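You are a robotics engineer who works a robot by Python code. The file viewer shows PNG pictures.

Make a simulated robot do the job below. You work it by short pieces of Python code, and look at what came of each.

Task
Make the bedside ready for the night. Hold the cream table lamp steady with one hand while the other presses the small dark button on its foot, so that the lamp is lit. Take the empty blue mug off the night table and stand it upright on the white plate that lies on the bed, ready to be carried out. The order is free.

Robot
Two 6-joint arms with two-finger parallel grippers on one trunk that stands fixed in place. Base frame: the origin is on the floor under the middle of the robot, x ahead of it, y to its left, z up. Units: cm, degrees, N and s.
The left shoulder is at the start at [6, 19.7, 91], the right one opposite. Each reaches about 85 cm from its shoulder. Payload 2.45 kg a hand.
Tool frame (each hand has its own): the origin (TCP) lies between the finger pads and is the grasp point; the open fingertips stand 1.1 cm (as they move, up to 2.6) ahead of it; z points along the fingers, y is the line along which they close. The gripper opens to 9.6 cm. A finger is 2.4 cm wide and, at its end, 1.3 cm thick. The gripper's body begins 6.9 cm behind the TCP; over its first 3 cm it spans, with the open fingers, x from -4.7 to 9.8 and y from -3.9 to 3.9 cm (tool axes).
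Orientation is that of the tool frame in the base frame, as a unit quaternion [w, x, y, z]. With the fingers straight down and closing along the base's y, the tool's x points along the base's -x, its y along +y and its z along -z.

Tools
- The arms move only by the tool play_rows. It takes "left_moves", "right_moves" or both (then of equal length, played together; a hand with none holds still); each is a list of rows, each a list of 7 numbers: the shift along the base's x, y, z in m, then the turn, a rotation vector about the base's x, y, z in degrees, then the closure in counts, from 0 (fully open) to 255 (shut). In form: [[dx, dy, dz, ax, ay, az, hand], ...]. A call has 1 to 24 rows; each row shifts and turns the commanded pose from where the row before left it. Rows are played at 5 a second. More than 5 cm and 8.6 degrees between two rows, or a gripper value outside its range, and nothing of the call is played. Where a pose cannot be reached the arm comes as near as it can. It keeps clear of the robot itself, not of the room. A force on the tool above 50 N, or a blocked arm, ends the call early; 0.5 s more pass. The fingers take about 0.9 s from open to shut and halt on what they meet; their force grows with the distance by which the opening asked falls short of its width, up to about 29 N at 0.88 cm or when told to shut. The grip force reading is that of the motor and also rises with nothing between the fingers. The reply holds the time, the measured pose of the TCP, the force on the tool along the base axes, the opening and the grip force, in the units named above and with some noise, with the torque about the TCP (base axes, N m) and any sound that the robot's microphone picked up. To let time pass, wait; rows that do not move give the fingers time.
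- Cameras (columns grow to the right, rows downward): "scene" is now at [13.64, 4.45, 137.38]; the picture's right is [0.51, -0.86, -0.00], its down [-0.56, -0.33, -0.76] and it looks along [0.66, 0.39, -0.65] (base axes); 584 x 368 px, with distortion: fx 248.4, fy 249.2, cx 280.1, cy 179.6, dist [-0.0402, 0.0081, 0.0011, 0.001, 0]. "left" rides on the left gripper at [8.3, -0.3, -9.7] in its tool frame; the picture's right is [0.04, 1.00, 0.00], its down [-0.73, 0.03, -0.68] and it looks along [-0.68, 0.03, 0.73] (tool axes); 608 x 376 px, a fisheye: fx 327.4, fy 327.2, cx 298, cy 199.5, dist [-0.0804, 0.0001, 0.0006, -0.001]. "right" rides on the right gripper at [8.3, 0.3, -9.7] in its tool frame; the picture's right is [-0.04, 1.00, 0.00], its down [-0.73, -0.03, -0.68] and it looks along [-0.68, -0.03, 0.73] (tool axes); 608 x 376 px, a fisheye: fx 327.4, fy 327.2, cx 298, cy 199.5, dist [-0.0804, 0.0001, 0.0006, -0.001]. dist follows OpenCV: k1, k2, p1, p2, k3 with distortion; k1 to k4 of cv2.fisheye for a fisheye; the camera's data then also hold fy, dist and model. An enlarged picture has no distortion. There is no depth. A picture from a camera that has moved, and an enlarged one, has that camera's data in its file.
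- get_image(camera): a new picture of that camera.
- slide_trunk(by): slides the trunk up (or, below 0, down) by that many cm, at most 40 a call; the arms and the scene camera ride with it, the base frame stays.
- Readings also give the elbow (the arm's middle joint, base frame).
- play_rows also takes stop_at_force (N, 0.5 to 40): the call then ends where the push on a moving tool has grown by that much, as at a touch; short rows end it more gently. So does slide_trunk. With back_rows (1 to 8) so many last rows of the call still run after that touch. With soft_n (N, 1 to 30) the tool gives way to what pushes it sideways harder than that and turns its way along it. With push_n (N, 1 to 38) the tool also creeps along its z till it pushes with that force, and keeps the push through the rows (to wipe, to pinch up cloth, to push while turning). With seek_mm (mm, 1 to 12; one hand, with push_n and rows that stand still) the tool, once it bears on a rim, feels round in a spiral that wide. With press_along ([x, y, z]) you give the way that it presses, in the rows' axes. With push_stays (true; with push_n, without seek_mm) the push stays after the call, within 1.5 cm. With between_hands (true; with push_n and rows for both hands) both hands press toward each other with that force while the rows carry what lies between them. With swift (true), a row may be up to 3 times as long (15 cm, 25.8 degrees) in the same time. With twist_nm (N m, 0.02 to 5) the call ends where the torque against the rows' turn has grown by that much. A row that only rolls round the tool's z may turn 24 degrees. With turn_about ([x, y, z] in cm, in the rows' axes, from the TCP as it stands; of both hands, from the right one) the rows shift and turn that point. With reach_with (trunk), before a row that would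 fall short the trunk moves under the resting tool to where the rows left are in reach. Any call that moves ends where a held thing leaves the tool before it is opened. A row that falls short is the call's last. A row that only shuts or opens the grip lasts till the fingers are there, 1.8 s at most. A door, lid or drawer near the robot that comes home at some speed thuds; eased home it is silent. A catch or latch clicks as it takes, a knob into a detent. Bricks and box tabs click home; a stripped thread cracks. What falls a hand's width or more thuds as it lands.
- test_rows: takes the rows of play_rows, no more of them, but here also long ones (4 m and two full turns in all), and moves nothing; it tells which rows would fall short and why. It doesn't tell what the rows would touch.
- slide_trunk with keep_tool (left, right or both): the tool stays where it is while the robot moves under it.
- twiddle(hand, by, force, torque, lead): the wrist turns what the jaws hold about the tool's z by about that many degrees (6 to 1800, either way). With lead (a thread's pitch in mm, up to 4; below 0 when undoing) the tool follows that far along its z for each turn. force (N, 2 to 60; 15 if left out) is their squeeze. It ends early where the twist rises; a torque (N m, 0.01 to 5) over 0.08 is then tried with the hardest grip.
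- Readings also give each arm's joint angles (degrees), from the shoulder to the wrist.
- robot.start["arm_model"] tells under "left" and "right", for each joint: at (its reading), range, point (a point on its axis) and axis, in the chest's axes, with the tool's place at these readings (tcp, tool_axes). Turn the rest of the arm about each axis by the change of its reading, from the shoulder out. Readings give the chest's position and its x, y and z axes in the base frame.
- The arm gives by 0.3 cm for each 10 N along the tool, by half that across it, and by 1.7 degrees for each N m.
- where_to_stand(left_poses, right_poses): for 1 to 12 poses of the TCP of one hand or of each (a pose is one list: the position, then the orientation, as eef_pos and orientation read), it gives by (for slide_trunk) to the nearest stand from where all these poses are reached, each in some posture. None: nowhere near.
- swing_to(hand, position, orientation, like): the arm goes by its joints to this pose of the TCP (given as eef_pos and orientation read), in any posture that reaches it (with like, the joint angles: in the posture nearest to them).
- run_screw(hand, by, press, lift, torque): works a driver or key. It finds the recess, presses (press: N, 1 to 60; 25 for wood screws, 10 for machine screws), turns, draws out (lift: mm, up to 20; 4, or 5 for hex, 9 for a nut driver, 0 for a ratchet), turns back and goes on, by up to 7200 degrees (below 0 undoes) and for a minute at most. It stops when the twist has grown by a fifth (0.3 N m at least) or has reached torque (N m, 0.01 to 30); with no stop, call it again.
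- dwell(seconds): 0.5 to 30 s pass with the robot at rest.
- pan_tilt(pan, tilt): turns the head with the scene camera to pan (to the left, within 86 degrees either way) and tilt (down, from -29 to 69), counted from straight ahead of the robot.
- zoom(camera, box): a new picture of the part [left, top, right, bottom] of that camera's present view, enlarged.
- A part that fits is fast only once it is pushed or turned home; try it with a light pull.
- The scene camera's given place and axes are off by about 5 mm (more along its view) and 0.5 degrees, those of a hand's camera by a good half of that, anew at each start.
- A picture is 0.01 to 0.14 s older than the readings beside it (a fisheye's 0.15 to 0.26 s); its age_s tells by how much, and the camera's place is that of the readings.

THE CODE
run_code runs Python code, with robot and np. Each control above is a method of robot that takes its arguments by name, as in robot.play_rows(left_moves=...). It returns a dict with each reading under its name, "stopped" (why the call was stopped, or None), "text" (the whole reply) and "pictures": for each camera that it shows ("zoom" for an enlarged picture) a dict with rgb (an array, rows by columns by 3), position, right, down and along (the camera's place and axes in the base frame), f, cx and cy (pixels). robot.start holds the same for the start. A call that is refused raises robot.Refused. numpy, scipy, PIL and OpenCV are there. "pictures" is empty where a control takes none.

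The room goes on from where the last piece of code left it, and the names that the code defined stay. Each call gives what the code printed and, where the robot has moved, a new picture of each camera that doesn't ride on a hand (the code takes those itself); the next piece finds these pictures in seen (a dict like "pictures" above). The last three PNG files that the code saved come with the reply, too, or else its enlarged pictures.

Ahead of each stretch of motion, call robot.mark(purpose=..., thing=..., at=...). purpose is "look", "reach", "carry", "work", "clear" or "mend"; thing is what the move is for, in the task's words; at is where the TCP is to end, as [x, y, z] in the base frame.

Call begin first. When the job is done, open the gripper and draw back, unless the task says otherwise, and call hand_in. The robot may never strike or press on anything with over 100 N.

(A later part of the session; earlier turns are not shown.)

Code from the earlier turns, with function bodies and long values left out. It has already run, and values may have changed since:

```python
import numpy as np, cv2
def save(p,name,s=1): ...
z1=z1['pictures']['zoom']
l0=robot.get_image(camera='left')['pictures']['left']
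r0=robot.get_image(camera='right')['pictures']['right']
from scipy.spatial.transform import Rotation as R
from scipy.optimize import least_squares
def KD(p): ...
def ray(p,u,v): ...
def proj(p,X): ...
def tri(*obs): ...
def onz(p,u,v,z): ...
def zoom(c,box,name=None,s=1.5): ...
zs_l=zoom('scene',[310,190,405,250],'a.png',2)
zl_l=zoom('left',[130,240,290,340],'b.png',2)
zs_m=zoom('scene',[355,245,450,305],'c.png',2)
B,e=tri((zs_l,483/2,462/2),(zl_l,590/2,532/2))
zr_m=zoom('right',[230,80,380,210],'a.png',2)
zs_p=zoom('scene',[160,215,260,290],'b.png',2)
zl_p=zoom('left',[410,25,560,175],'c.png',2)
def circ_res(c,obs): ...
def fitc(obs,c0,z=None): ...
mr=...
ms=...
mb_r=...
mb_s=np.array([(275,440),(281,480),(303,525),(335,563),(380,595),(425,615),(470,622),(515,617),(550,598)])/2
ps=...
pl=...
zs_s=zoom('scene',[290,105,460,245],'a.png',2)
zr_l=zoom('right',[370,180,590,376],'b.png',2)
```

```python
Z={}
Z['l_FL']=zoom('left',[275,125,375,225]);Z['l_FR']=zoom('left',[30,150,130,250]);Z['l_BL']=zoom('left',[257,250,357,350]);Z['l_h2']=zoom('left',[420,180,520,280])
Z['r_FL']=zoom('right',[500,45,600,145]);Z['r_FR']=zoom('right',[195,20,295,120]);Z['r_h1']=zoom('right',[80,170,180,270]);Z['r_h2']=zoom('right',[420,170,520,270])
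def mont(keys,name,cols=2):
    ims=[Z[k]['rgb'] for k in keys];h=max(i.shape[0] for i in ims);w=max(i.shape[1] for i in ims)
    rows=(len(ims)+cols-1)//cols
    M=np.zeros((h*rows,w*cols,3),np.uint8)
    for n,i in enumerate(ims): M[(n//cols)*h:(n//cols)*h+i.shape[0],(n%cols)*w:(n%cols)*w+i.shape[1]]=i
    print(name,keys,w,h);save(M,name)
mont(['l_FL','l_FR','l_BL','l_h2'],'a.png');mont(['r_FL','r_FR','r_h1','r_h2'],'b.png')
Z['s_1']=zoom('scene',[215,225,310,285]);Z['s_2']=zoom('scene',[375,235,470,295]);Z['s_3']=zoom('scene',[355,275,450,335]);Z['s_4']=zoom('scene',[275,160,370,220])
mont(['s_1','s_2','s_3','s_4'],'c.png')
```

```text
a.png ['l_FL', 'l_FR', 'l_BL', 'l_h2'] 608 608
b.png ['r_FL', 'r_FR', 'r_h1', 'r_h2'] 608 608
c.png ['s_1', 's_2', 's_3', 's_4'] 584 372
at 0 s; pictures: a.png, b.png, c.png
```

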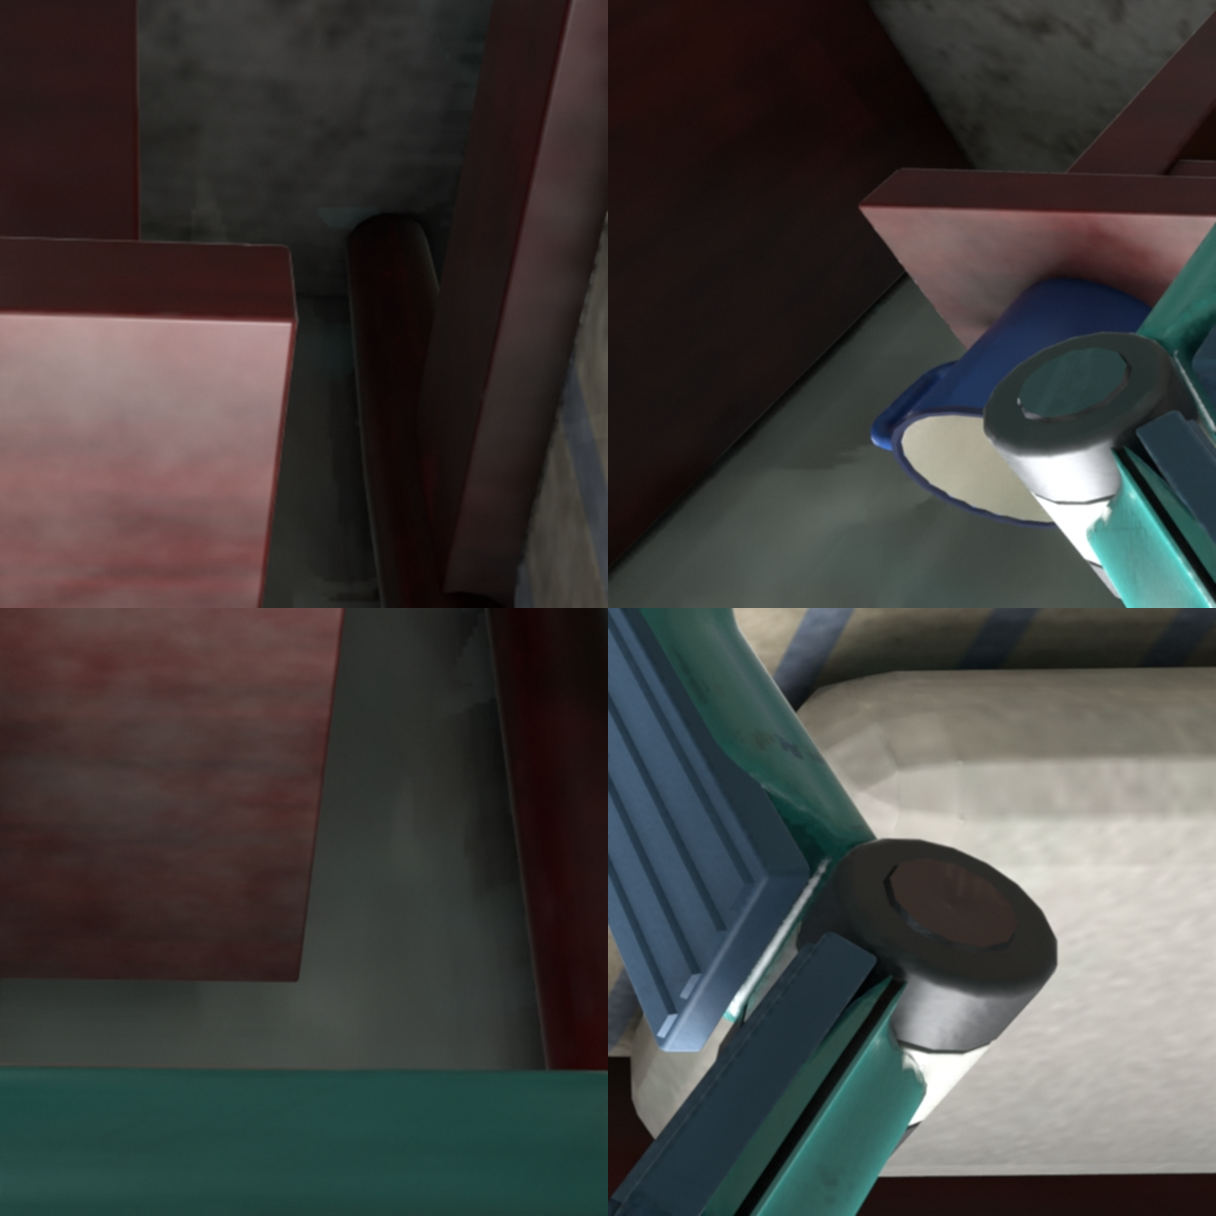

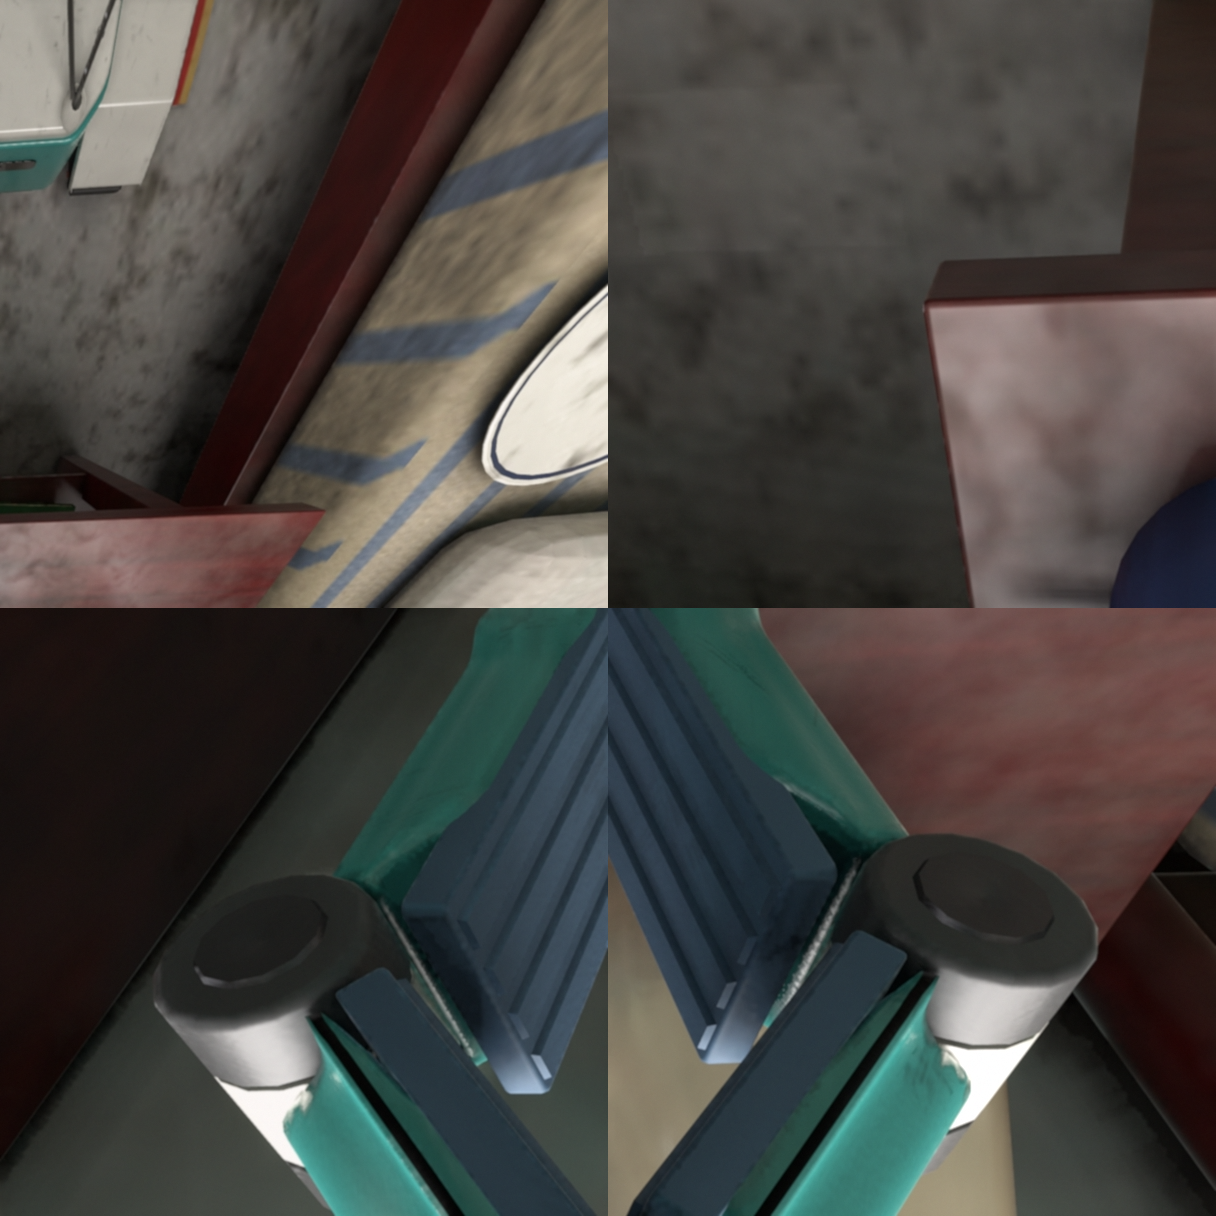

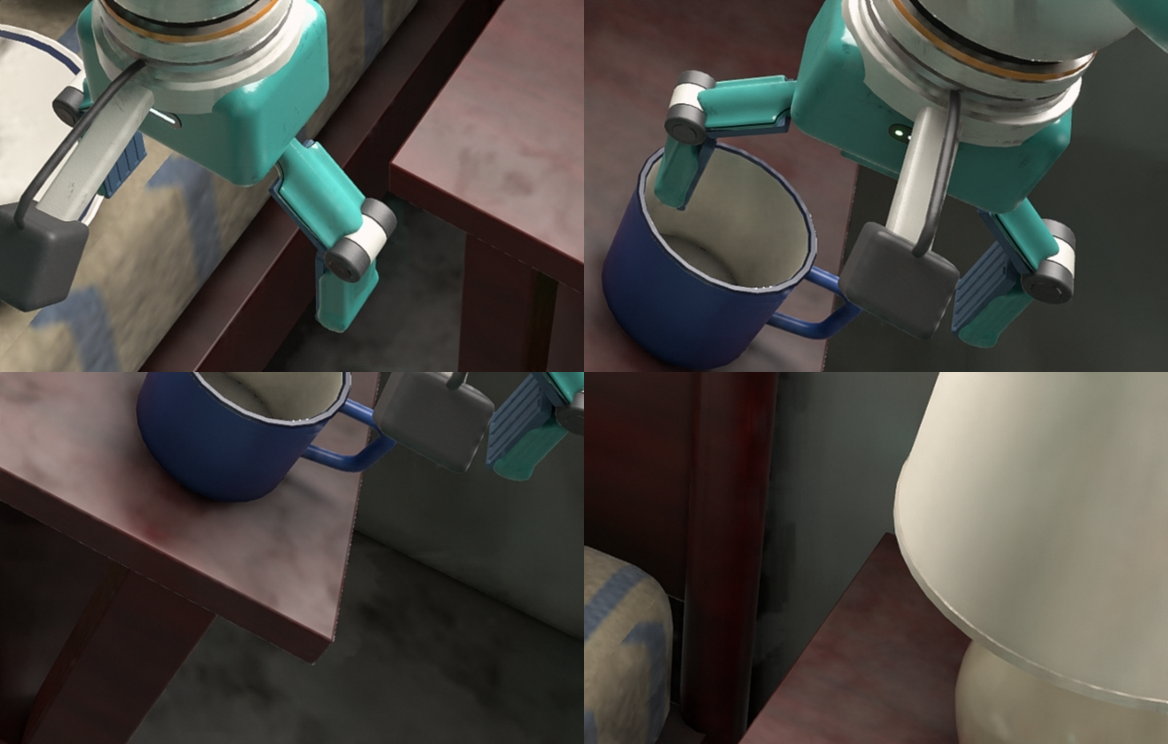

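```python
def q2R(q): return R.from_quat([q[1],q[2],q[3],q[0]])
S=robot.start
TL=(np.array(S['left_eef_pos']),q2R(S['left_orientation']));TR=(np.array(S['right_eef_pos']),q2R(S['right_orientation']))
def corr(p,c):
    M=np.array([p['right'],p['down'],p['along']]).T
    M2=M@R.from_rotvec(np.radians(c[3:6])).as_matrix()
    q=dict(p);q['position']=np.array(p['position'])+M@c[:3];q['right'],q['down'],q['along']=M2.T
    return q
pts_obs={
'FL':[('l',Z['l_FL'],296,321),('r',Z['r_FL'],324,511),('s',Z['s_1'],390,163)],
'FR':[('l',Z['l_FR'],860-608,206),('r',Z['r_FR'],925-608,303),('s',Z['s_3'],333,641-372)],
'BL':[('l',Z['l_BL'],299,981-608),('s',Z['s_4'],888-584,532-372)],
'B':[('s',zs_l,483/2,462/2),('l',zl_l,590/2,532/2)],
'st1':[('l',zl_p,266/2,283/2),('r',Z['r_FL'],558,281)],
'st2':[('l',zl_p,137/2,652/2),('r',Z['r_FL'],427,439),('s',zs_p,870/2,393/2)],
}
hinge=[('l',Z['l_FR'],1074-608,383,TL,-1),('l',Z['l_h2'],952-608,902-608,TL,1),('r',Z['r_h1'],260,938-608,TR,-1),('r',Z['r_h2'],985-608,895-608,TR,1),
('s',Z['s_1'],340,266,TL,-1),('s',Z['s_1'],64,113,TL,1),('s',Z['s_2'],682-584,131,TR,1),('s',Z['s_2'],1047-584,291,TR,-1)]
ml=np.array([(893-608,445),(905-608,418),(940-608,407),(915-608,482),(960-608,509),(1020-608,525)])
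names=list(pts_obs)
def res(x):
    C={'s':x[0:6],'l':x[6:12],'r':x[12:18]};o=[]
    o+=list(x[0:3]/[.5,.5,.7])+list(x[3:6]/.5)+list(x[6:9]/.3)+list(x[9:12]/.3)+list(x[12:15]/.3)+list(x[15:18]/.3)
    h=x[18:21]
    for c,p,u,v,T,s in hinge:
        X=T[0]+T[1].apply(h*[1,s,1]);O,d=ray(corr(p,C[c]),u,v);o+=list(np.cross(X-O,d)/(0.12 if c=='s' else 0.04))
    o+=list(circ_res(x[21:25],[(corr(zr_m,C['r']),mr[::2]),(corr(zs_m,C['s']),ms[::2]),(corr(Z['l_FR'],C['l']),ml)])/.15)
    o+=list(circ_res(x[25:29],[(corr(zs_p,C['s']),ps[::2]),(corr(zl_p,C['l']),pl[::2])])/.2)
    for i,n in enumerate(names):
        X=x[29+3*i:32+3*i]
        for c,p,u,v in pts_obs[n]:
            O,d=ray(corr(p,C[c]),u,v);o+=list(np.cross(X-O,d)/.12)
    o+=[(x[31]-x[34])/.05,(x[31]-x[37])/.05]
    return np.array(o)
x0=np.r_[np.zeros(18),1.5,6,-3,66,-5,68,4.3,47,58,54,11,np.concatenate([tri(*[o[1:] for o in pts_obs[n]])[0] for n in names])]
r=least_squares(res,x0);x=r.x
print('cost',r.cost,len(r.fun),np.abs(r.fun).max())
CC={'s':x[0:6],'l':x[6:12],'r':x[12:18]};print(CC);print('hinge',x[18:21],'mug',x[21:25],'plate',x[25:29])
sd=np.sqrt(np.diag(np.linalg.inv(r.jac.T@r.jac)))
for i,n in enumerate(names): print(n,x[29+3*i:32+3*i],sd[29+3*i:32+3*i])
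cs=lambda p:corr(p,CC['s']);cl=lambda p:corr(p,CC['l']);cr=lambda p:corr(p,CC['r'])
zt=x[31]
print('mug bottom',fitc([(cr(zr_m),mb_r),(cs(zs_m),mb_s)],[66,-5,60,4],zt+.3))
lb_s=np.array([(345,495),(380,540),(430,578),(490,602),(555,612),(610,607),(655,590)])/2
lb_l=np.array([(545,340),(600,315),(690,305),(770,315),(840,345),(890,385),(908,415)])/2
print('lamp base',fitc([(cs(zs_l),lb_s),(cl(zl_l),lb_l)],[81,14,60,5],zt))
sh_b=np.array([(316,415),(325,460),(360,505),(420,545),(490,572),(560,585),(630,584),(690,563),(730,530)])/2
sh_t=np.array([(415,135),(430,100),(475,77),(540,69),(610,74),(690,93),(760,126),(800,162),(811,195),(795,228),(745,251),(680,259),(610,254),(540,238),(475,208),(430,170)])/2
sh_r=np.array([(390,242),(450,231),(530,227),(600,232),(660,247),(695,275)])/2
print('shade bottom',fitc([(cs(zs_s),sh_b),(cr(zr_l),sh_r)],[81,14,85,13]))
for z in (80,82,84,86): print(fitc([(cs(zs_s),sh_b)],[81,14,85,13],z))
for z in (100,102,104,106): print(fitc([(cs(zs_s),sh_t)],[81,14,85,13],z))
```

```text
cost 1884.7699168906606 135 28.369794795296837
{'s': array([-0.95, -1.04,  2.94, -1.22,  0.01, -0.54]), 'l': array([ 0.72, -0.52,  0.23, -1.64, -2.47,  0.99]), 'r': array([-1.2 ,  0.35, -0.49,  3.54,  4.78, -2.5 ])}
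hinge [ 2.07  6.05 -3.71] mug [62.58 -4.16 72.09  3.76] plate [45.8  53.91 58.93  9.95]
FL [54.24 30.03 64.79] [0.26 0.14 0.29]
FR [ 55.42 -10.77  64.69] [0.25 0.13 0.29]
BL [92.28 29.32 64.86] [0.43 0.18 0.3 ]
B [69.61 12.57 72.62] [0.35 0.12 0.34]
st1 [35.32 46.75 53.7 ] [0.27 0.32 0.51]
st2 [46.94 44.33 56.46] [0.28 0.25 0.44]
mug bottom (array([62.  , -4.04, 65.09,  3.44]), np.float64(0.1866340835000145))
lamp base (array([76.85, 12.23, 64.79,  5.17]), np.float64(0.3930284528134928))
shade bottom (array([78.83, 13.12, 82.75, 12.52]), np.float64(0.5494773896374804))
(array([82.92, 13.24, 80.  , 13.32]), np.float64(0.11561738764047169))
(array([80.53, 13.01, 82.  , 12.84]), np.float64(0.11150867264250217))
(array([78.14, 12.78, 84.  , 12.37]), np.float64(0.107399957644542))
(array([75.75, 12.55, 86.  , 11.9 ]), np.float64(0.10329124264657391))
(array([ 82.9 ,  13.35, 100.  ,   9.94]), np.float64(0.18835590734924434))
(array([ 79.19,  12.99, 102.  ,   9.39]), np.float64(0.17797219241996767))
(array([ 75.48,  12.63, 104.  ,   8.85]), np.float64(0.16758847749067815))
(array([ 71.78,  12.26, 106.  ,   8.3 ]), np.float64(0.15720476256139626))
at 0 s; pictures: none, as the robot has not moved
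```

```python
for n in names: print(n,tri(*[o[1:] for o in pts_obs[n]]))
for c,p,u,v,T,s in hinge:
    O,d=ray(p,u,v);O=T[1].inv().apply(O-T[0]);d=T[1].inv().apply(d)
    print(c,s,O+d*(1.6-O[0])/d[0])
for n in ('st1','st2'):
    for c,p,u,v in pts_obs[n]: print(n,c,onz(p,u,v,52))
```

```text
FL (array([58.61, 31.79, 59.83]), [0.3099864521910929, 0.6508978060958097, 0.8982926937682124])
FR (array([ 58.56, -13.22,  59.57]), [0.4242102468113165, 1.0488802217784703, 1.2650185459104648])
BL (array([100.16,  31.41,  59.6 ]), [0.6965479079516811, 0.6965479079516809])
B (array([74.22, 12.  , 68.68]), [0.6498068339373672, 0.6498068339373522])
st1 (array([38.14, 50.83, 47.31]), [5.69775109621192, 5.6977510962119196])
st2 (array([50.78, 48.12, 49.94]), [7.117197160027474, 4.354705045548789, 2.886308489872166])
l -1 [ 1.6  -6.4  -3.83]
l 1 [ 1.6   6.07 -3.72]
r -1 [ 1.6  -6.06 -3.54]
r 1 [ 1.6   6.11 -3.6 ]
s -1 [ 1.6  -6.58 -2.11]
s 1 [ 1.6   6.23 -2.12]
s 1 [ 1.6   4.49 -2.31]
s -1 [ 1.6  -8.31 -2.19]
st1 l [32.37 47.39 52.  ]
st1 r [44.12 46.67 52.  ]
st2 l [42.88 47.34 52.  ]
st2 r [54.85 46.63 52.  ]
st2 s [52.78 46.48 52.  ]
at 0 s; pictures: none, as the robot has not moved
```

```python
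pts_obs['st1']=[('l',zl_p,137/2,652/2),('r',Z['r_FL'],558,281)]
pts_obs['st2']=[('l',zl_p,46/2,913/2),('r',Z['r_FL'],427,439),('s',zs_p,909/2,346/2)]
x0=np.r_[np.zeros(18),1.5,6,-3,66,-5,68,4.3,47,58,54,11,np.concatenate([tri(*[o[1:] for o in pts_obs[n]])[0] for n in names])]
r=least_squares(res,x0,loss='soft_l1',f_scale=2);x=r.x
print('cost',r.cost,len(r.fun),np.abs(r.fun).max());print(r.fun)
CC={'s':x[0:6],'l':x[6:12],'r':x[12:18]};print(CC);print('hinge',x[18:21],'mug',x[21:25],'plate',x[25:29])
sd=np.sqrt(np.diag(np.linalg.inv(r.jac.T@r.jac)))
for i,n in enumerate(names): print(n,x[29+3*i:32+3*i],sd[29+3*i:32+3*i])
zt=x[31]
print('mug bottom',fitc([(cr(zr_m),mb_r),(cs(zs_m),mb_s)],[66,-5,60,4],zt+.3))
print('lamp base',fitc([(cs(zs_l),lb_s),(cl(zl_l),lb_l)],[81,14,60,5],zt))
print('shade bottom',fitc([(cs(zs_s),sh_b),(cr(zr_l),sh_r)],[81,14,85,13]))
for z in (80,82,84,86): print(fitc([(cs(zs_s),sh_b)],[81,14,85,13],z))
for z in (100,102,104,106): print(fitc([(cs(zs_s),sh_t)],[81,14,85,13],z))
```

```text
cost 51.2338827928887 135 14.31860324997351
[ -0.63  -0.44   1.98   0.79  -0.84  -1.25   0.39  -0.37   0.45  -0.62
   1.09   0.2   -0.25   0.25  -0.88   1.24   0.42  -0.59  -0.27  -0.74
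   0.45  -0.33   0.46   0.13   0.07   0.28  -0.2    0.03   0.05   0.08
   0.24  -0.81  -0.16   0.17   0.24   0.23  -0.2    0.31  -0.2   -0.35
  -0.05  -0.27  -0.01  -0.23  -0.29  -0.27  -0.33  -0.14  -0.22   0.31
   0.38   0.03  -0.14  -0.18  -0.14   0.18  -0.05  -0.33  -0.31   0.18
   0.16   0.24   0.24  -0.13  -0.81   0.04   1.13   0.4    0.76  -0.35
   0.12   0.61  -0.22  -0.57  -0.73   0.56   0.33   0.05   0.12   0.37
  -0.73  -0.52  -0.28  -0.25   0.08   0.26   0.89  -0.08   0.03  -0.21
  -0.01  -0.23  -0.33  -0.44   0.08   0.77   0.32  -0.05  -0.11   0.09
   0.21   0.26   0.01  -0.2   -0.16  -0.08  -0.07  -0.38  -0.19   0.1
   0.21   0.19   0.18  -0.26   0.13  -0.05   0.24  -0.23  -0.3    0.47
   0.14   0.33  -0.27  -0.38   0.17   2.72   1.38  -0.38   0.45   0.51
   0.41 -14.32  -6.97  -0.04  -0.08]
{'s': array([-0.32, -0.22,  1.38,  0.4 , -0.42, -0.62]), 'l': array([ 0.12, -0.11,  0.13, -0.19,  0.33,  0.06]), 'r': array([-0.08,  0.08, -0.26,  0.37,  0.13, -0.18])}
hinge [ 1.7   6.14 -3.72] mug [66.55 -4.89 68.76  4.27] plate [47.59 59.22 53.58 11.19]
FL [58.68 32.42 60.  ] [0.3  0.17 0.34]
FR [ 58.74 -12.34  60.  ] [0.29 0.15 0.34]
BL [100.31  32.52  60.  ] [0.54 0.23 0.35]
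B [74.   13.07 69.36] [0.41 0.13 0.38]
st1 [43.32 48.27 50.87] [0.31 0.36 0.55]
st2 [54.52 48.14 51.01] [0.35 0.34 0.53]
mug bottom (array([66.47, -4.87, 60.3 ,  3.87]), np.float64(0.026263641199383212))
lamp base (array([82.86, 13.04, 60.  ,  5.72]), np.float64(0.18518389282742248))
shade bottom (array([82.47, 13.1 , 82.1 , 13.17]), np.float64(0.09478315124481992))
(array([85.01, 13.42, 80.  , 13.65]), np.float64(0.08662151580202765))
(array([82.52, 13.14, 82.  , 13.17]), np.float64(0.08356353142790494))
(array([80.03, 12.85, 84.  , 12.69]), np.float64(0.08050554705378052))
(array([77.54, 12.56, 86.  , 12.21]), np.float64(0.07744756267965473))
(array([ 86.45,  13.52, 100.  ,  10.76]), np.float64(0.08442330791108678))
(array([ 82.53,  13.08, 102.  ,  10.17]), np.float64(0.07981664385359888))
(array([ 78.6 ,  12.63, 104.  ,   9.59]), np.float64(0.07520997979610809))
(array([ 74.68,  12.18, 106.  ,   9.  ]), np.float64(0.07060331573862151))
at 0 s; pictures: none, as the robot has not moved
```

```python
pts_obs['st2']=pts_obs['st2'][:2]
r=least_squares(res,x);x=r.x;CC={'s':x[0:6],'l':x[6:12],'r':x[12:18]};print(r.cost,CC);print('hinge',x[18:21],'mug',x[21:25],'plate',x[25:29])
for i,n in enumerate(names): print(n,x[29+3*i:32+3*i])
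LA=np.array([82.5,13.1])
zr_b=zoom('right',[380,190,510,320],'a.png',2)
def sil(p,pts):
    for u,v in pts:
        O,d=ray(p,u/2,v/2);t=((LA-O[:2])@d[:2])/(d[:2]@d[:2]);X=O+t*d
        print((u,v),'r %.2f z %.1f'%(np.linalg.norm(X[:2]-LA),X[2]))
sil(cs(zs_l),[(345,170),(322,215),(311,270),(315,340),(328,420),(340,480),(836,320),(828,380),(800,440),(740,510),(690,565)])
print();sil(cl(zl_l),[(908,415),(922,520),(938,610),(940,670),(930,740),(910,790),(380,590),(440,490),(510,385)])
```

```text
10.722276891969406 {'s': array([-0.4 , -0.09,  1.36,  0.55, -0.31, -0.6 ]), 'l': array([ 0.11, -0.08,  0.11, -0.21,  0.4 ,  0.09]), 'r': array([-0.06,  0.1 , -0.28,  0.3 ,  0.06, -0.27])}
hinge [ 1.69  6.13 -3.76] mug [66.67 -4.92 68.7   4.28] plate [47.62 59.17 53.8  11.16]
FL [58.81 32.48 59.9 ]
FR [ 58.85 -12.4   59.9 ]
BL [100.74  32.58  59.9 ]
B [74.21 13.05 69.29]
st1 [43.38 48.44 50.62]
st2 [54.5  48.53 50.48]
(345, 170) r 7.20 z 71.6
(322, 215) r 7.59 z 69.5
(311, 270) r 7.57 z 67.1
(315, 340) r 6.99 z 64.0
(328, 420) r 6.05 z 60.3
(340, 480) r 5.24 z 57.5
(836, 320) r 7.25 z 71.6
(828, 380) r 7.63 z 69.2
(800, 440) r 7.50 z 66.4
(740, 510) r 6.63 z 62.5
(690, 565) r 5.83 z 59.2

(908, 415) r 5.69 z 59.6
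(922, 520) r 6.55 z 63.2
(938, 610) r 7.35 z 66.1
(940, 670) r 7.61 z 67.9
(930, 740) r 7.57 z 69.9
(910, 790) r 7.20 z 71.3
(380, 590) r 7.52 z 67.9
(440, 490) r 6.90 z 64.7
(510, 385) r 6.00 z 60.9
at 0 s; pictures: a.png
```

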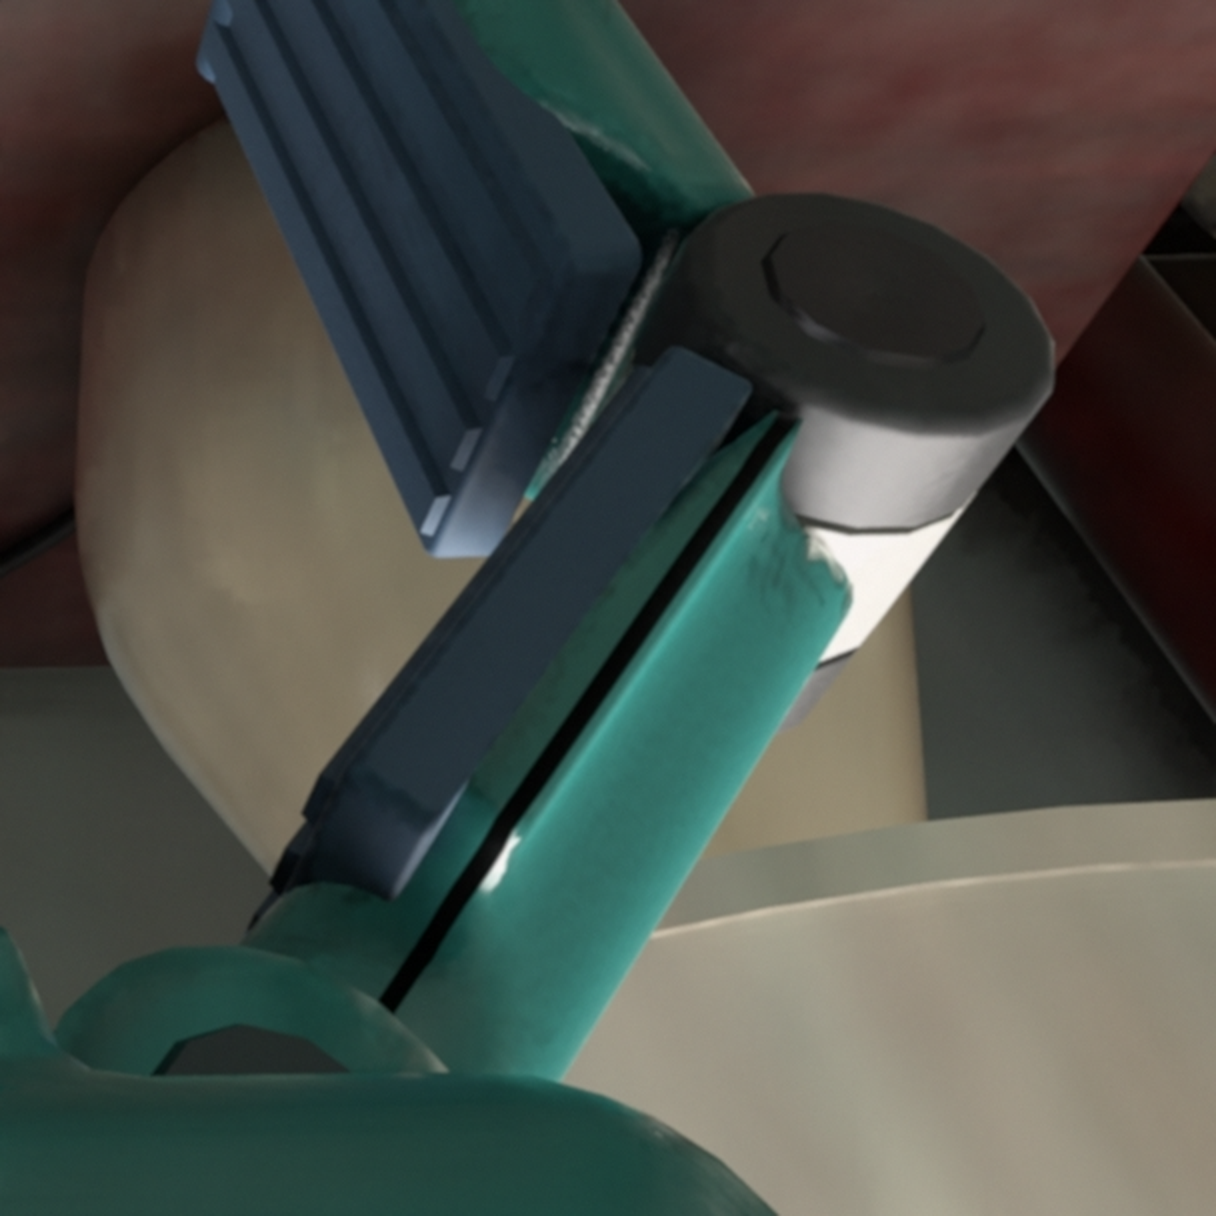

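```python
LA=np.array([82.7,13.1])
sil(cr(zr_b),[(95,245),(78,400),(75,520),(95,610),(125,690),(190,780),(265,865),(913,610),(920,720),(927,815)])
print();sil(cl(zl_l),[(908,415),(922,520),(938,610),(940,670),(930,740),(910,790),(380,590),(440,490),(510,385)])
AM=S['arm_model']
def fk(side,q,chest=None):
    m=AM[side];chest=np.array(S['chest position'] if chest is None else chest)
    Rm=np.eye(3);t=np.zeros(3);pts=[]
    for i in range(7):
        p=np.array(m['point'][i]);a=np.array(m['axis'][i])
        pts.append(Rm@p+t+chest)
        if np.linalg.norm(a)<.5: continue
        Ri=R.from_rotvec(a/np.linalg.norm(a)*np.radians(q[i]-m['at'][i])).as_matrix()
        t=t+Rm@(p-Ri@p);Rm=Rm@Ri
    return Rm@np.array(m['tcp'])+t+chest,R.from_matrix(Rm@np.array(m['tool_axes']).T),np.array(pts)
idx=[0,1,3,4,5,6]
def ik(side,pos,rot,q0,chest=None):
    rg=np.array(AM[side]['range'])[idx]
    def full(v): q=np.zeros(7);q[idx]=v;return q
    def f(v):
        p,Rr,_=fk(side,full(v),chest);return np.r_[p-pos,np.degrees((Rr*rot.inv()).as_rotvec())*.5]
    r=least_squares(f,np.clip(np.array(q0)[idx],rg[:,0]+.01,rg[:,1]-.01),bounds=(rg[:,0],rg[:,1]))
    return full(r.x),np.linalg.norm(r.fun)
def ori(az,pitch,roll=0):
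    # fingers toward azimuth az, pitch deg below level; roll 0: camera under / on the near side
    a,p=np.radians([az,pitch]);z=np.array([np.cos(a)*np.cos(p),np.sin(a)*np.cos(p),-np.sin(p)]);y=np.array([-np.sin(a),np.cos(a),0])
    return R.from_matrix(np.c_[np.cross(y,z),y,z])*R.from_euler('z',roll,degrees=True)
qL=S['left_joint angles'];qR=S['right_joint angles']
for az,p,ro in [(-30,0,0),(-45,0,0),(-60,0,0),(-45,-10,0),(-45,10,0)]:
    q,e=ik('left',[82.7,13.1,79],ori(az,p,ro),qL);print('L neck',az,p,ro,q,round(e,2),fk('left',q)[2][[3,5]].ravel())
for az,p,ro in [(0,25,0),(15,25,0),(0,15,90),(0,15,-90),(15,15,90),(15,15,-90)]:
    q,e=ik('right',[72.5,13.1,69.5],ori(az,p,ro),qR);print('R btn',az,p,ro,q,round(e,2),fk('right',q)[2][[3,5]].ravel(),ori(az,p,ro).apply([1,0,0]))
for az,p,ro in [(-25,45,0),(-55,45,0),(-55,60,0),(-90,60,0),(0,60,0)]:
    q,e=ik('left',[66.6,-4.9,66],ori(az,p,ro),qL);print('L mug',az,p,ro,q,round(e,2),fk('left',q)[2][[3,5]].ravel())
for az,p,ro in [(0,45,0),(45,45,0),(20,60,0)]:
    q,e=ik('left',[47.6,59.2,58],ori(az,p,ro),qL);print('L plate',az,p,ro,q,round(e,2),fk('left',q)[2][[3,5]].ravel())
```

```text
(95, 245) r 5.26 z 58.0
(78, 400) r 6.70 z 62.9
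(75, 520) r 7.47 z 66.3
(95, 610) r 7.55 z 68.7
(125, 690) r 7.38 z 70.7
(190, 780) r 6.61 z 72.8
(265, 865) r 5.70 z 74.7
(913, 610) r 6.42 z 73.3
(920, 720) r 5.61 z 75.1
(927, 815) r 4.97 z 76.6

(908, 415) r 5.65 z 59.5
(922, 520) r 6.52 z 63.1
(938, 610) r 7.32 z 66.0
(940, 670) r 7.58 z 67.8
(930, 740) r 7.54 z 69.8
(910, 790) r 7.17 z 71.2
(380, 590) r 7.60 z 67.8
(440, 490) r 6.98 z 64.6
(510, 385) r 6.07 z 60.8
L neck -30 0 0 [  8.18  75.78   0.    51.7  -59.61 -42.95  26.5 ] 0.0 [38.96 25.85 93.85 63.51 24.18 79.  ]
L neck -45 0 0 [ 11.56  91.44   0.    13.17 -96.67 -52.51  67.66] 0.39 [38.68 24.54 84.56 66.6  28.61 79.1 ]
L neck -60 0 0 [  13.     90.01    0.     13.17 -102.92  -63.57   71.65] 4.46 [38.6  25.62 85.05 66.45 30.61 80.01]
L neck -45 -10 0 [ 12.32  94.65   0.    13.16 -83.73 -56.9   57.55] 1.26 [38.3  24.25 82.69 65.89 28.07 75.62]
L neck -45 10 0 [  10.2    88.21    0.     13.17 -111.55  -49.57   79.88] 0.04 [39.02 24.49 86.59 67.23 28.52 82.85]
R btn 0 25 0 [ -29.83   87.17    0.     56.12 -120.12   41.81  123.75] 0.0 [35.14 -3.32 94.94 52.42 13.1  78.86] [-0.42  0.   -0.91]
R btn 15 25 0 [ -24.77   81.62    0.     66.08 -146.04   32.28  138.  ] 0.0 [36.52 -6.9  97.1  53.1   7.9  78.87] [-0.41 -0.11 -0.91]
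R btn 0 15 90 [-29.36  90.58   0.    56.93  45.46 -50.64  46.04] 0.0 [35.13 -2.93 92.95 51.1  13.11 75.24] [-0.  1. -0.]
R btn 0 15 -90 [ -29.36   90.56    0.     56.99 -134.56   50.66   46.08] 0.0 [35.13 -2.94 92.96 51.09 13.09 75.24] [-0. -1. -0.]
R btn 15 15 90 [-23.75  84.88   0.    67.38  20.32 -44.25  59.61] 0.0 [36.79 -6.74 95.12 51.82  7.57 75.23] [-0.26  0.97 -0.  ]
R btn 15 15 -90 [ -23.75   84.86    0.     67.43 -159.7    44.28   59.63] 0.0 [36.79 -6.75 95.13 51.83  7.55 75.24] [ 0.26 -0.97 -0.  ]
L mug -25 45 0 [-16.5   68.51   0.    84.85  34.14 -15.02 -52.04] 0.0 [ 37.08  14.17 102.55  52.4    1.72  81.67]
L mug -55 45 0 [  -8.71   69.82    0.     74.31 -121.34  -16.09   74.91] 0.0 [ 38.24  17.94 100.39  57.62   7.94  81.67]
L mug -55 60 0 [-13.13  72.34   0.    62.44   2.51  27.86 -46.88] 0.0 [38.09 15.05 99.91 60.24  4.17 85.19]
L mug -90 60 0 [-10.07  92.38   0.    15.09  10.37  71.1  -83.15] 0.0 [38.77 12.6  88.34 66.6   6.17 85.19]
L mug 0 60 0 [-23.14  73.71   0.    67.18 -62.18  32.06  70.06] 0.0 [ 36.43   9.58 101.06  55.52  -4.9   85.19]
L plate 0 45 0 [ 58.9   53.94   0.    86.08 -88.57 -28.68  31.96] 0.0 [21.04 48.99 98.22 31.93 59.2  73.67]
L plate 45 45 0 [ 46.86  52.75   0.   100.89  12.51 -34.49 -22.56] 0.0 [ 25.67  45.48 100.15  36.52  48.12  73.67]
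L plate 20 60 0 [ 50.78  50.41   0.    88.95 -88.09  -4.25  53.72] 0.0 [ 23.72  46.56 100.99  37.18  55.41  77.19]
at 0 s; pictures: none, as the robot has not moved
```

```python
from scipy.spatial.transform import Slerp, RotationSpline
from scipy.interpolate import CubicSpline, PchipInterpolator
last=S
def pose(side): return np.array(last[side+'_eef_pos']),q2R(last[side+'_orientation'])
grip={'left':0,'right':0}
def plan(side,wps,n=None,vmax=3.8,wmax=7.0,ease=True,start=None):
    p0,r0_=pose(side) if start is None else start
    Ps=np.array([p0]+[np.array(w[0],float) for w in wps]);Rs=R.concatenate([r0_]+[w[1] for w in wps]);G=[grip[side]]+[w[2] for w in wps]
    seg=[max(np.linalg.norm(Ps[i+1]-Ps[i])/vmax,np.degrees((Rs[i+1]*Rs[i].inv()).magnitude())/wmax,.05) for i in range(len(wps))]
    T=np.r_[0,np.cumsum(seg)];tot=T[-1];T/=tot
    if n is None: n=int(np.ceil(tot*1.25))+1
    u=np.linspace(0,1,n+1)
    if ease:
        a=.2;u=np.where(u<a,u*u/(2*a),np.where(u>1-a,1-a-(1-u)**2/(2*a),u-a/2))/(1-a)
    u=np.clip(u,0,1)
    PP=(PchipInterpolator(T,Ps))(u);RR=Slerp(T,Rs)(u);GG=np.interp(u,T,G)
    rows=[[*((PP[i+1]-PP[i])/100),*np.degrees((RR[i+1]*RR[i].inv()).as_rotvec()),int(round(GG[i+1]))] for i in range(n)]
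    return [[float(v) for v in r_] for r_ in rows],PP,RR
def show(o):
    print('stopped',o['stopped'],'t',o['clock'])
    for s in ('left','right'):
        Rm=q2R(o[s+'_orientation']).as_matrix()
        print(s,o[s+'_eef_pos'],'az %.1f pitch %.1f'%(np.degrees(np.arctan2(Rm[1,2],Rm[0,2])),-np.degrees(np.arcsin(Rm[2,2]))),'F',o[s+'_ft_force'],'T',o[s+'_ft_torque'],'w',o[s+'_width'],'g',o[s+'_grasp_force'],o[s+'_joint angles'])
    print('chest',o['chest position'],{k:v for k,v in o.items() if k not in S})
def play(L=None,Rr=None,**kw):
    global last
    a={}
    if L is not None: a['left_moves']=L
    if Rr is not None: a['right_moves']=Rr
    last=robot.play_rows(**a,**kw)
    if L is not None: grip['left']=L[-1][6]
    if Rr is not None: grip['right']=Rr[-1][6]
    show(last);return last
def jpath(side,PP,RR,q=None,step=1):
    q=last[side+'_joint angles'] if q is None else q
    for i in range(len(PP)):
        q,e=ik(side,PP[i],RR[i],q,last['chest position'])
        if i%step==0 or i==len(PP)-1: print(i,PP[i],q[idx].round(0),round(e,2),fk(side,q,last['chest position'])[2][[3,5]].ravel().round(0))
    return q
Rp=ori(10,25)
rows,PP,RR=plan('right',[([62.5,11,73],Rp,0)])
jpath('right',PP,RR)
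print(robot.test_rows(right_moves=rows)['text'])
```

```text
0 [56.52 -6.04 83.91] [-20.  47.  72. -20.  69.  28.] 0.0 [ 31. -18. 113.  57.  -6. 106.]
1 [56.63 -5.72 83.71] [-20.  47.  73. -21.  67.  29.] 0.0 [ 31. -18. 113.  56.  -6. 106.]
2 [56.96 -4.78 83.1 ] [-21.  46.  76. -23.  62.  31.] 0.0 [ 31. -18. 114.  55.  -5. 105.]
3 [57.5  -3.25 82.13] [-22.  45.  81. -27.  53.  35.] 0.0 [ 30. -17. 114.  53.  -4. 104.]
4 [58.07 -1.62 81.08] [-24.  45.  86. -34.  45.  42.] 0.0 [ 30. -17. 114.  52.  -2. 102.]
5 [58.65  0.02 80.03] [-25.  46.  91. -44.  37.  52.] 0.0 [ 30. -16. 114.  50.  -1. 100.]
6 [59.22  1.66 78.98] [-27.  47.  94. -59.  31.  67.] 0.0 [ 30. -15. 114.  48.   0.  98.]
7 [59.8   3.3  77.93] [-28.  49.  97. -79.  28.  87.] 0.0 [ 30. -14. 113.  47.   2.  96.]
8 [60.37  4.94 76.88] [ -29.   52.   99. -100.   28.  108.] 0.0 [ 31. -13. 112.  46.   3.  93.]
9 [60.95  6.58 75.83] [ -30.   56.  100. -118.   33.  125.] 0.0 [ 32. -11. 111.  45.   4.  91.]
10 [61.52  8.21 74.78] [ -31.   60.  100. -130.   39.  137.] 0.0 [ 32. -10. 109.  44.   5.  88.]
11 [62.06  9.74 73.81] [ -31.   64.   99. -138.   45.  144.] 0.0 [ 33.  -8. 107.  43.   7.  85.]
12 [62.39 10.68 73.2 ] [ -31.   67.   98. -142.   49.  147.] 0.0 [ 33.  -7. 106.  43.   7.  83.]
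13 [62.5 11.  73. ] [ -32.   68.   97. -143.   51.  148.] 0.0 [ 34.  -7. 105.  43.   8.  82.]
every row is in reach
at 0 s; pictures: scene
```

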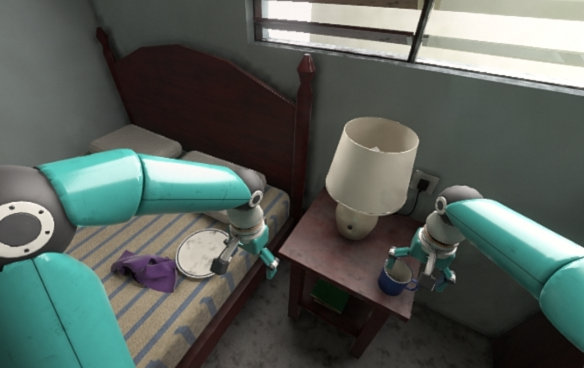

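```python
robot.mark(purpose='reach',thing='small dark button on the lamp',at=[62.5,11,73])
play(Rr=rows)
r1=robot.get_image(camera='right')['pictures']['right'];save(r1,'a.png',2)
zr1=zoom('right',[190,20,430,260],'b.png',2)
zl1=zoom('left',[0,60,260,320],'c.png',2)
```

```text
stopped None t 3.8
left [39.18, 27.63, 85.21] az 134.9 pitch 89.8 F [0.6, -0.2, 0.5] T [0.0, 0.01, 0.0] w 9.6 g 0.1 [3.1, 8.2, 0.0, 118.8, -24.8, 54.5, 11.7]
right [62.35, 11.01, 73.05] az 9.9 pitch 25.0 F [0.6, -0.2, -1.0] T [-0.01, 0.02, 0.0] w 9.58 g 0.1 [-31.8, 67.6, 0.0, 97.7, -142.9, 51.1, 148.1]
chest [0.04, 0.06, 90.81] {"right joints allow a turn about the tool's z of": [20.0, -320.0]}
at 4 s; pictures: scene, a.png, b.png, c.png
```

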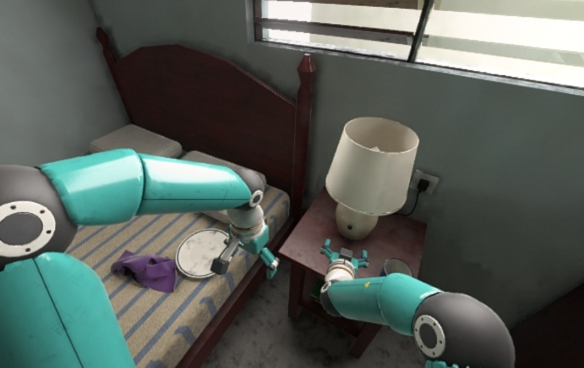

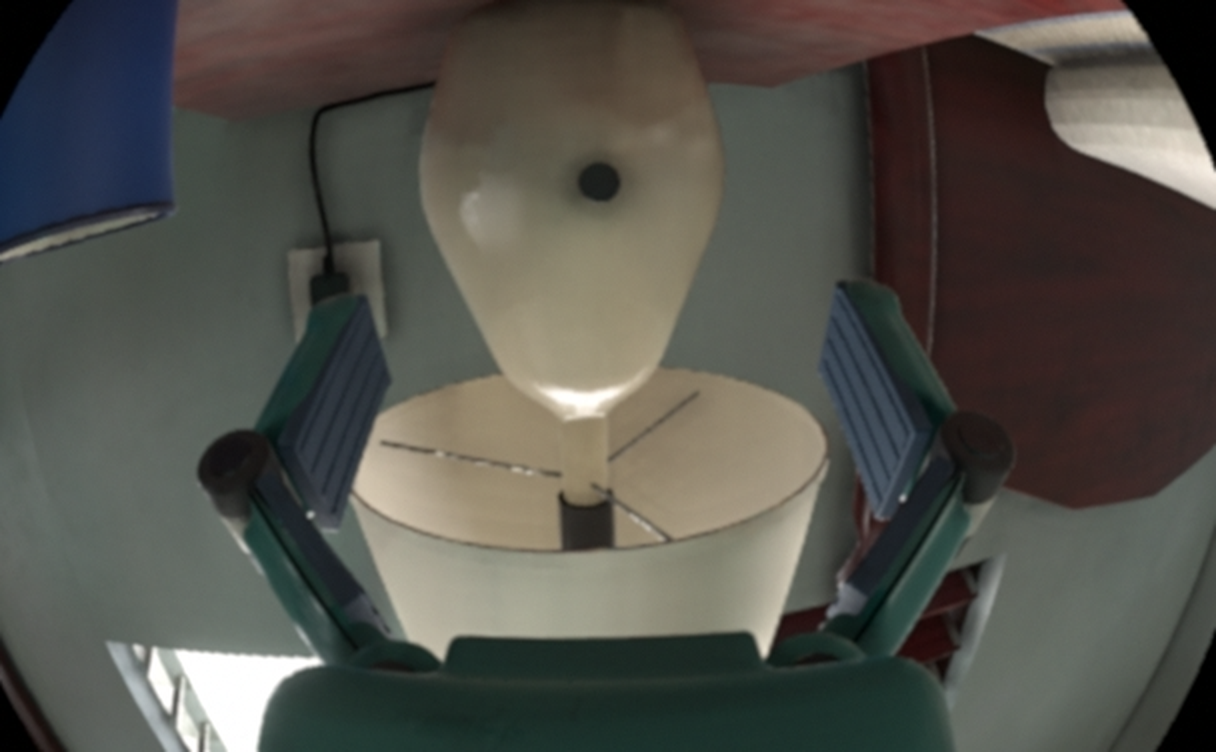

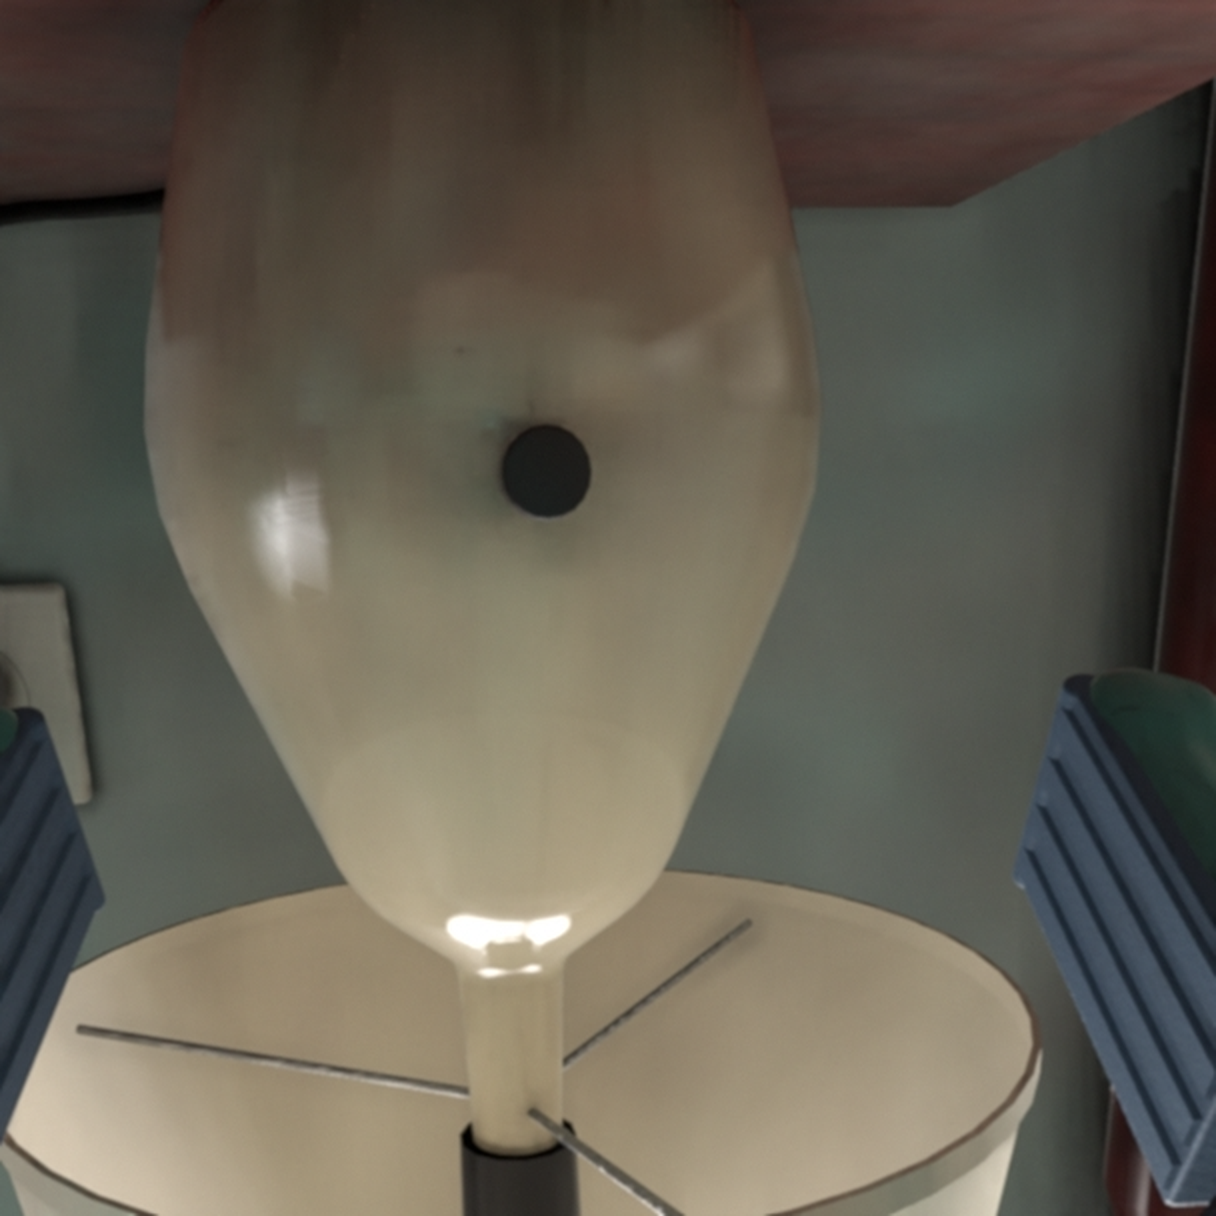

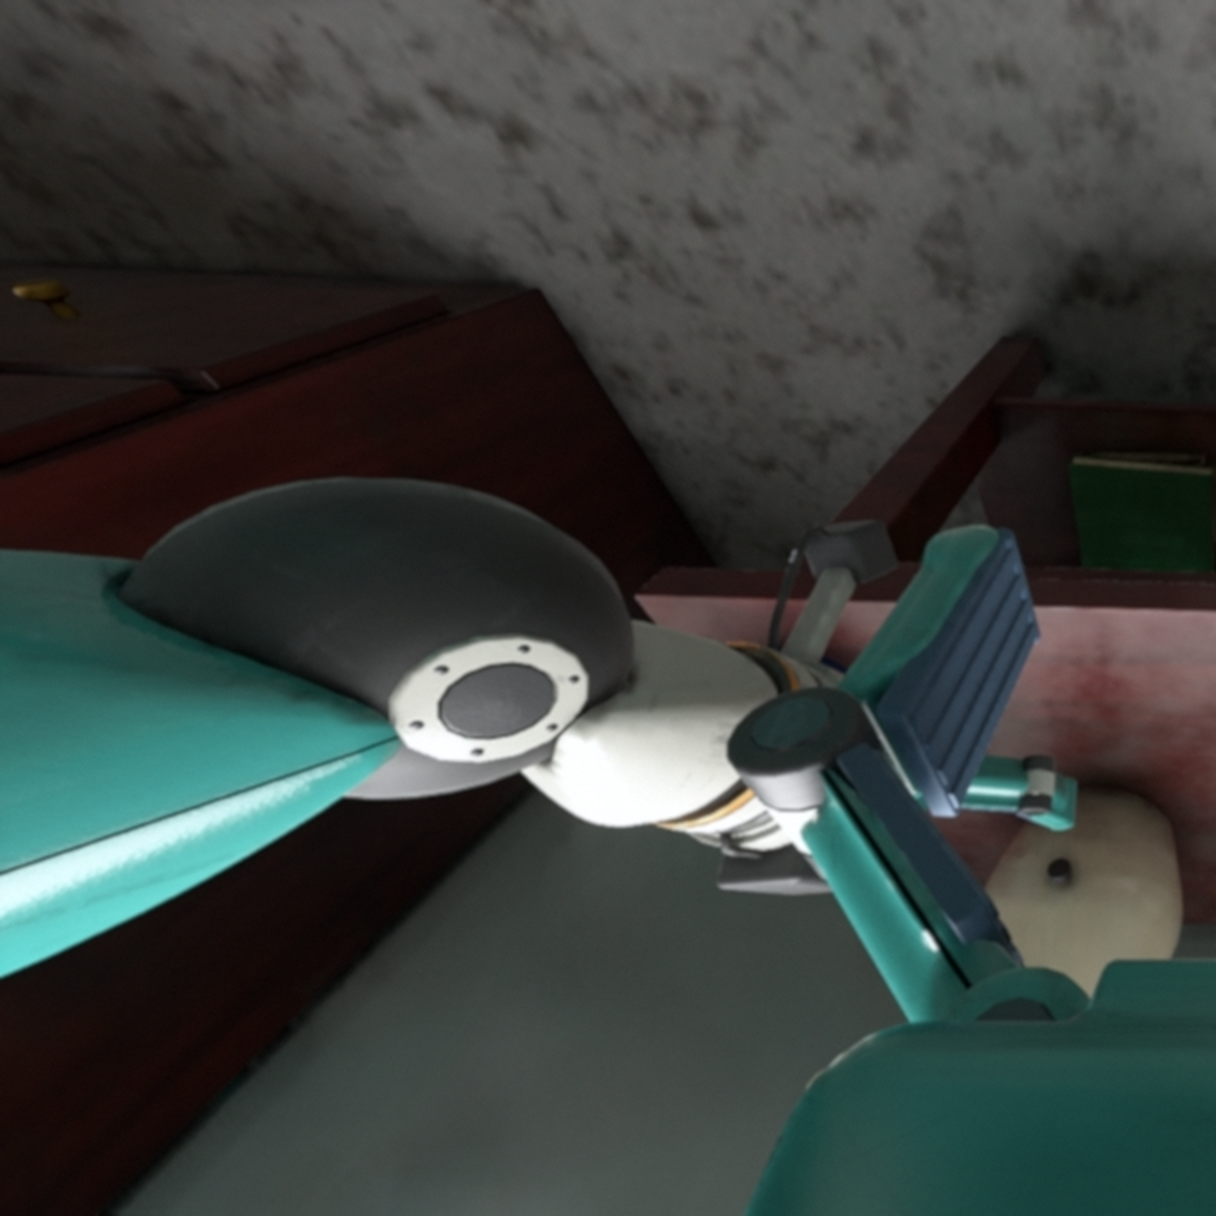

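```python
B,e=tri((cs(zs_l),483/2,462/2),(cl(zl_l),590/2,532/2),(cr(zr1),546/2,470/2));print('button',B,e)
print('button dia',np.linalg.norm(ray(zr1,502/2,235)[1]-ray(zr1,591/2,235)[1])*np.linalg.norm(B-zr1['position']))
sil(cr(zr1),[(190,30),(161,230),(145,400),(160,510),(230,660),(310,815),(345,880),(385,920),(440,952),(458,970),(468,1090),(462,1135)])
print();sil(cr(zr1),[(750,20),(795,230),(819,400),(812,500),(755,660),(690,820),(665,872),(630,912),(580,945),(562,965),(562,1060),(572,1125)])
shr=np.array([(100,958),(200,914),(330,885),(700,872),(850,897),(960,940),(1025,995),(1041,1045),(1020,1105),(940,1165),(830,1205),(20,1155),(120,1205)])/2
print(fitc([(cs(zs_s),sh_b),(cr(zr_l),sh_r),(cr(zr1),shr)],[81,14,82,13]))
for uv in [(78,1028),(750,922),(670,1212)]: print('spoke',onz(cr(zr1),uv[0]/2,uv[1]/2,86))
zs_h=zoom('scene',[300,228,395,288],'a.png',2)
zl_h=zoom('left',[60,170,210,320],'b.png',2)
```

```text
button [74.52 13.01 68.99] [0.11775264562538466, 0.11814229920397394, 0.07520498882678109]
button dia 1.5449449240741429
(190, 30) r 5.97 z 60.0
(161, 230) r 6.96 z 63.7
(145, 400) r 7.68 z 67.0
(160, 510) r 7.63 z 69.3
(230, 660) r 6.44 z 72.6
(310, 815) r 4.91 z 76.5
(345, 880) r 4.19 z 78.2
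(385, 920) r 3.27 z 79.4
(440, 952) r 1.92 z 80.4
(458, 970) r 1.48 z 80.9
(468, 1090) r 1.38 z 84.3
(462, 1135) r 1.61 z 85.6

(750, 20) r 5.76 z 60.0
(795, 230) r 6.77 z 64.1
(819, 400) r 7.37 z 67.5
(812, 500) r 7.28 z 69.6
(755, 660) r 6.06 z 73.1
(690, 820) r 4.54 z 77.0
(665, 872) r 3.91 z 78.4
(630, 912) r 3.02 z 79.4
(580, 945) r 1.71 z 80.3
(562, 965) r 1.23 z 80.9
(562, 1060) r 1.16 z 83.5
(572, 1125) r 1.38 z 85.5
(array([83.16, 13.16, 81.77, 13.31]), np.float64(0.16073737590325712))
spoke [94.88 -0.6  86.  ]
spoke [100.8   25.22  86.  ]
spoke [78.29 16.12 86.  ]
at 4 s; pictures: a.png, b.png
```

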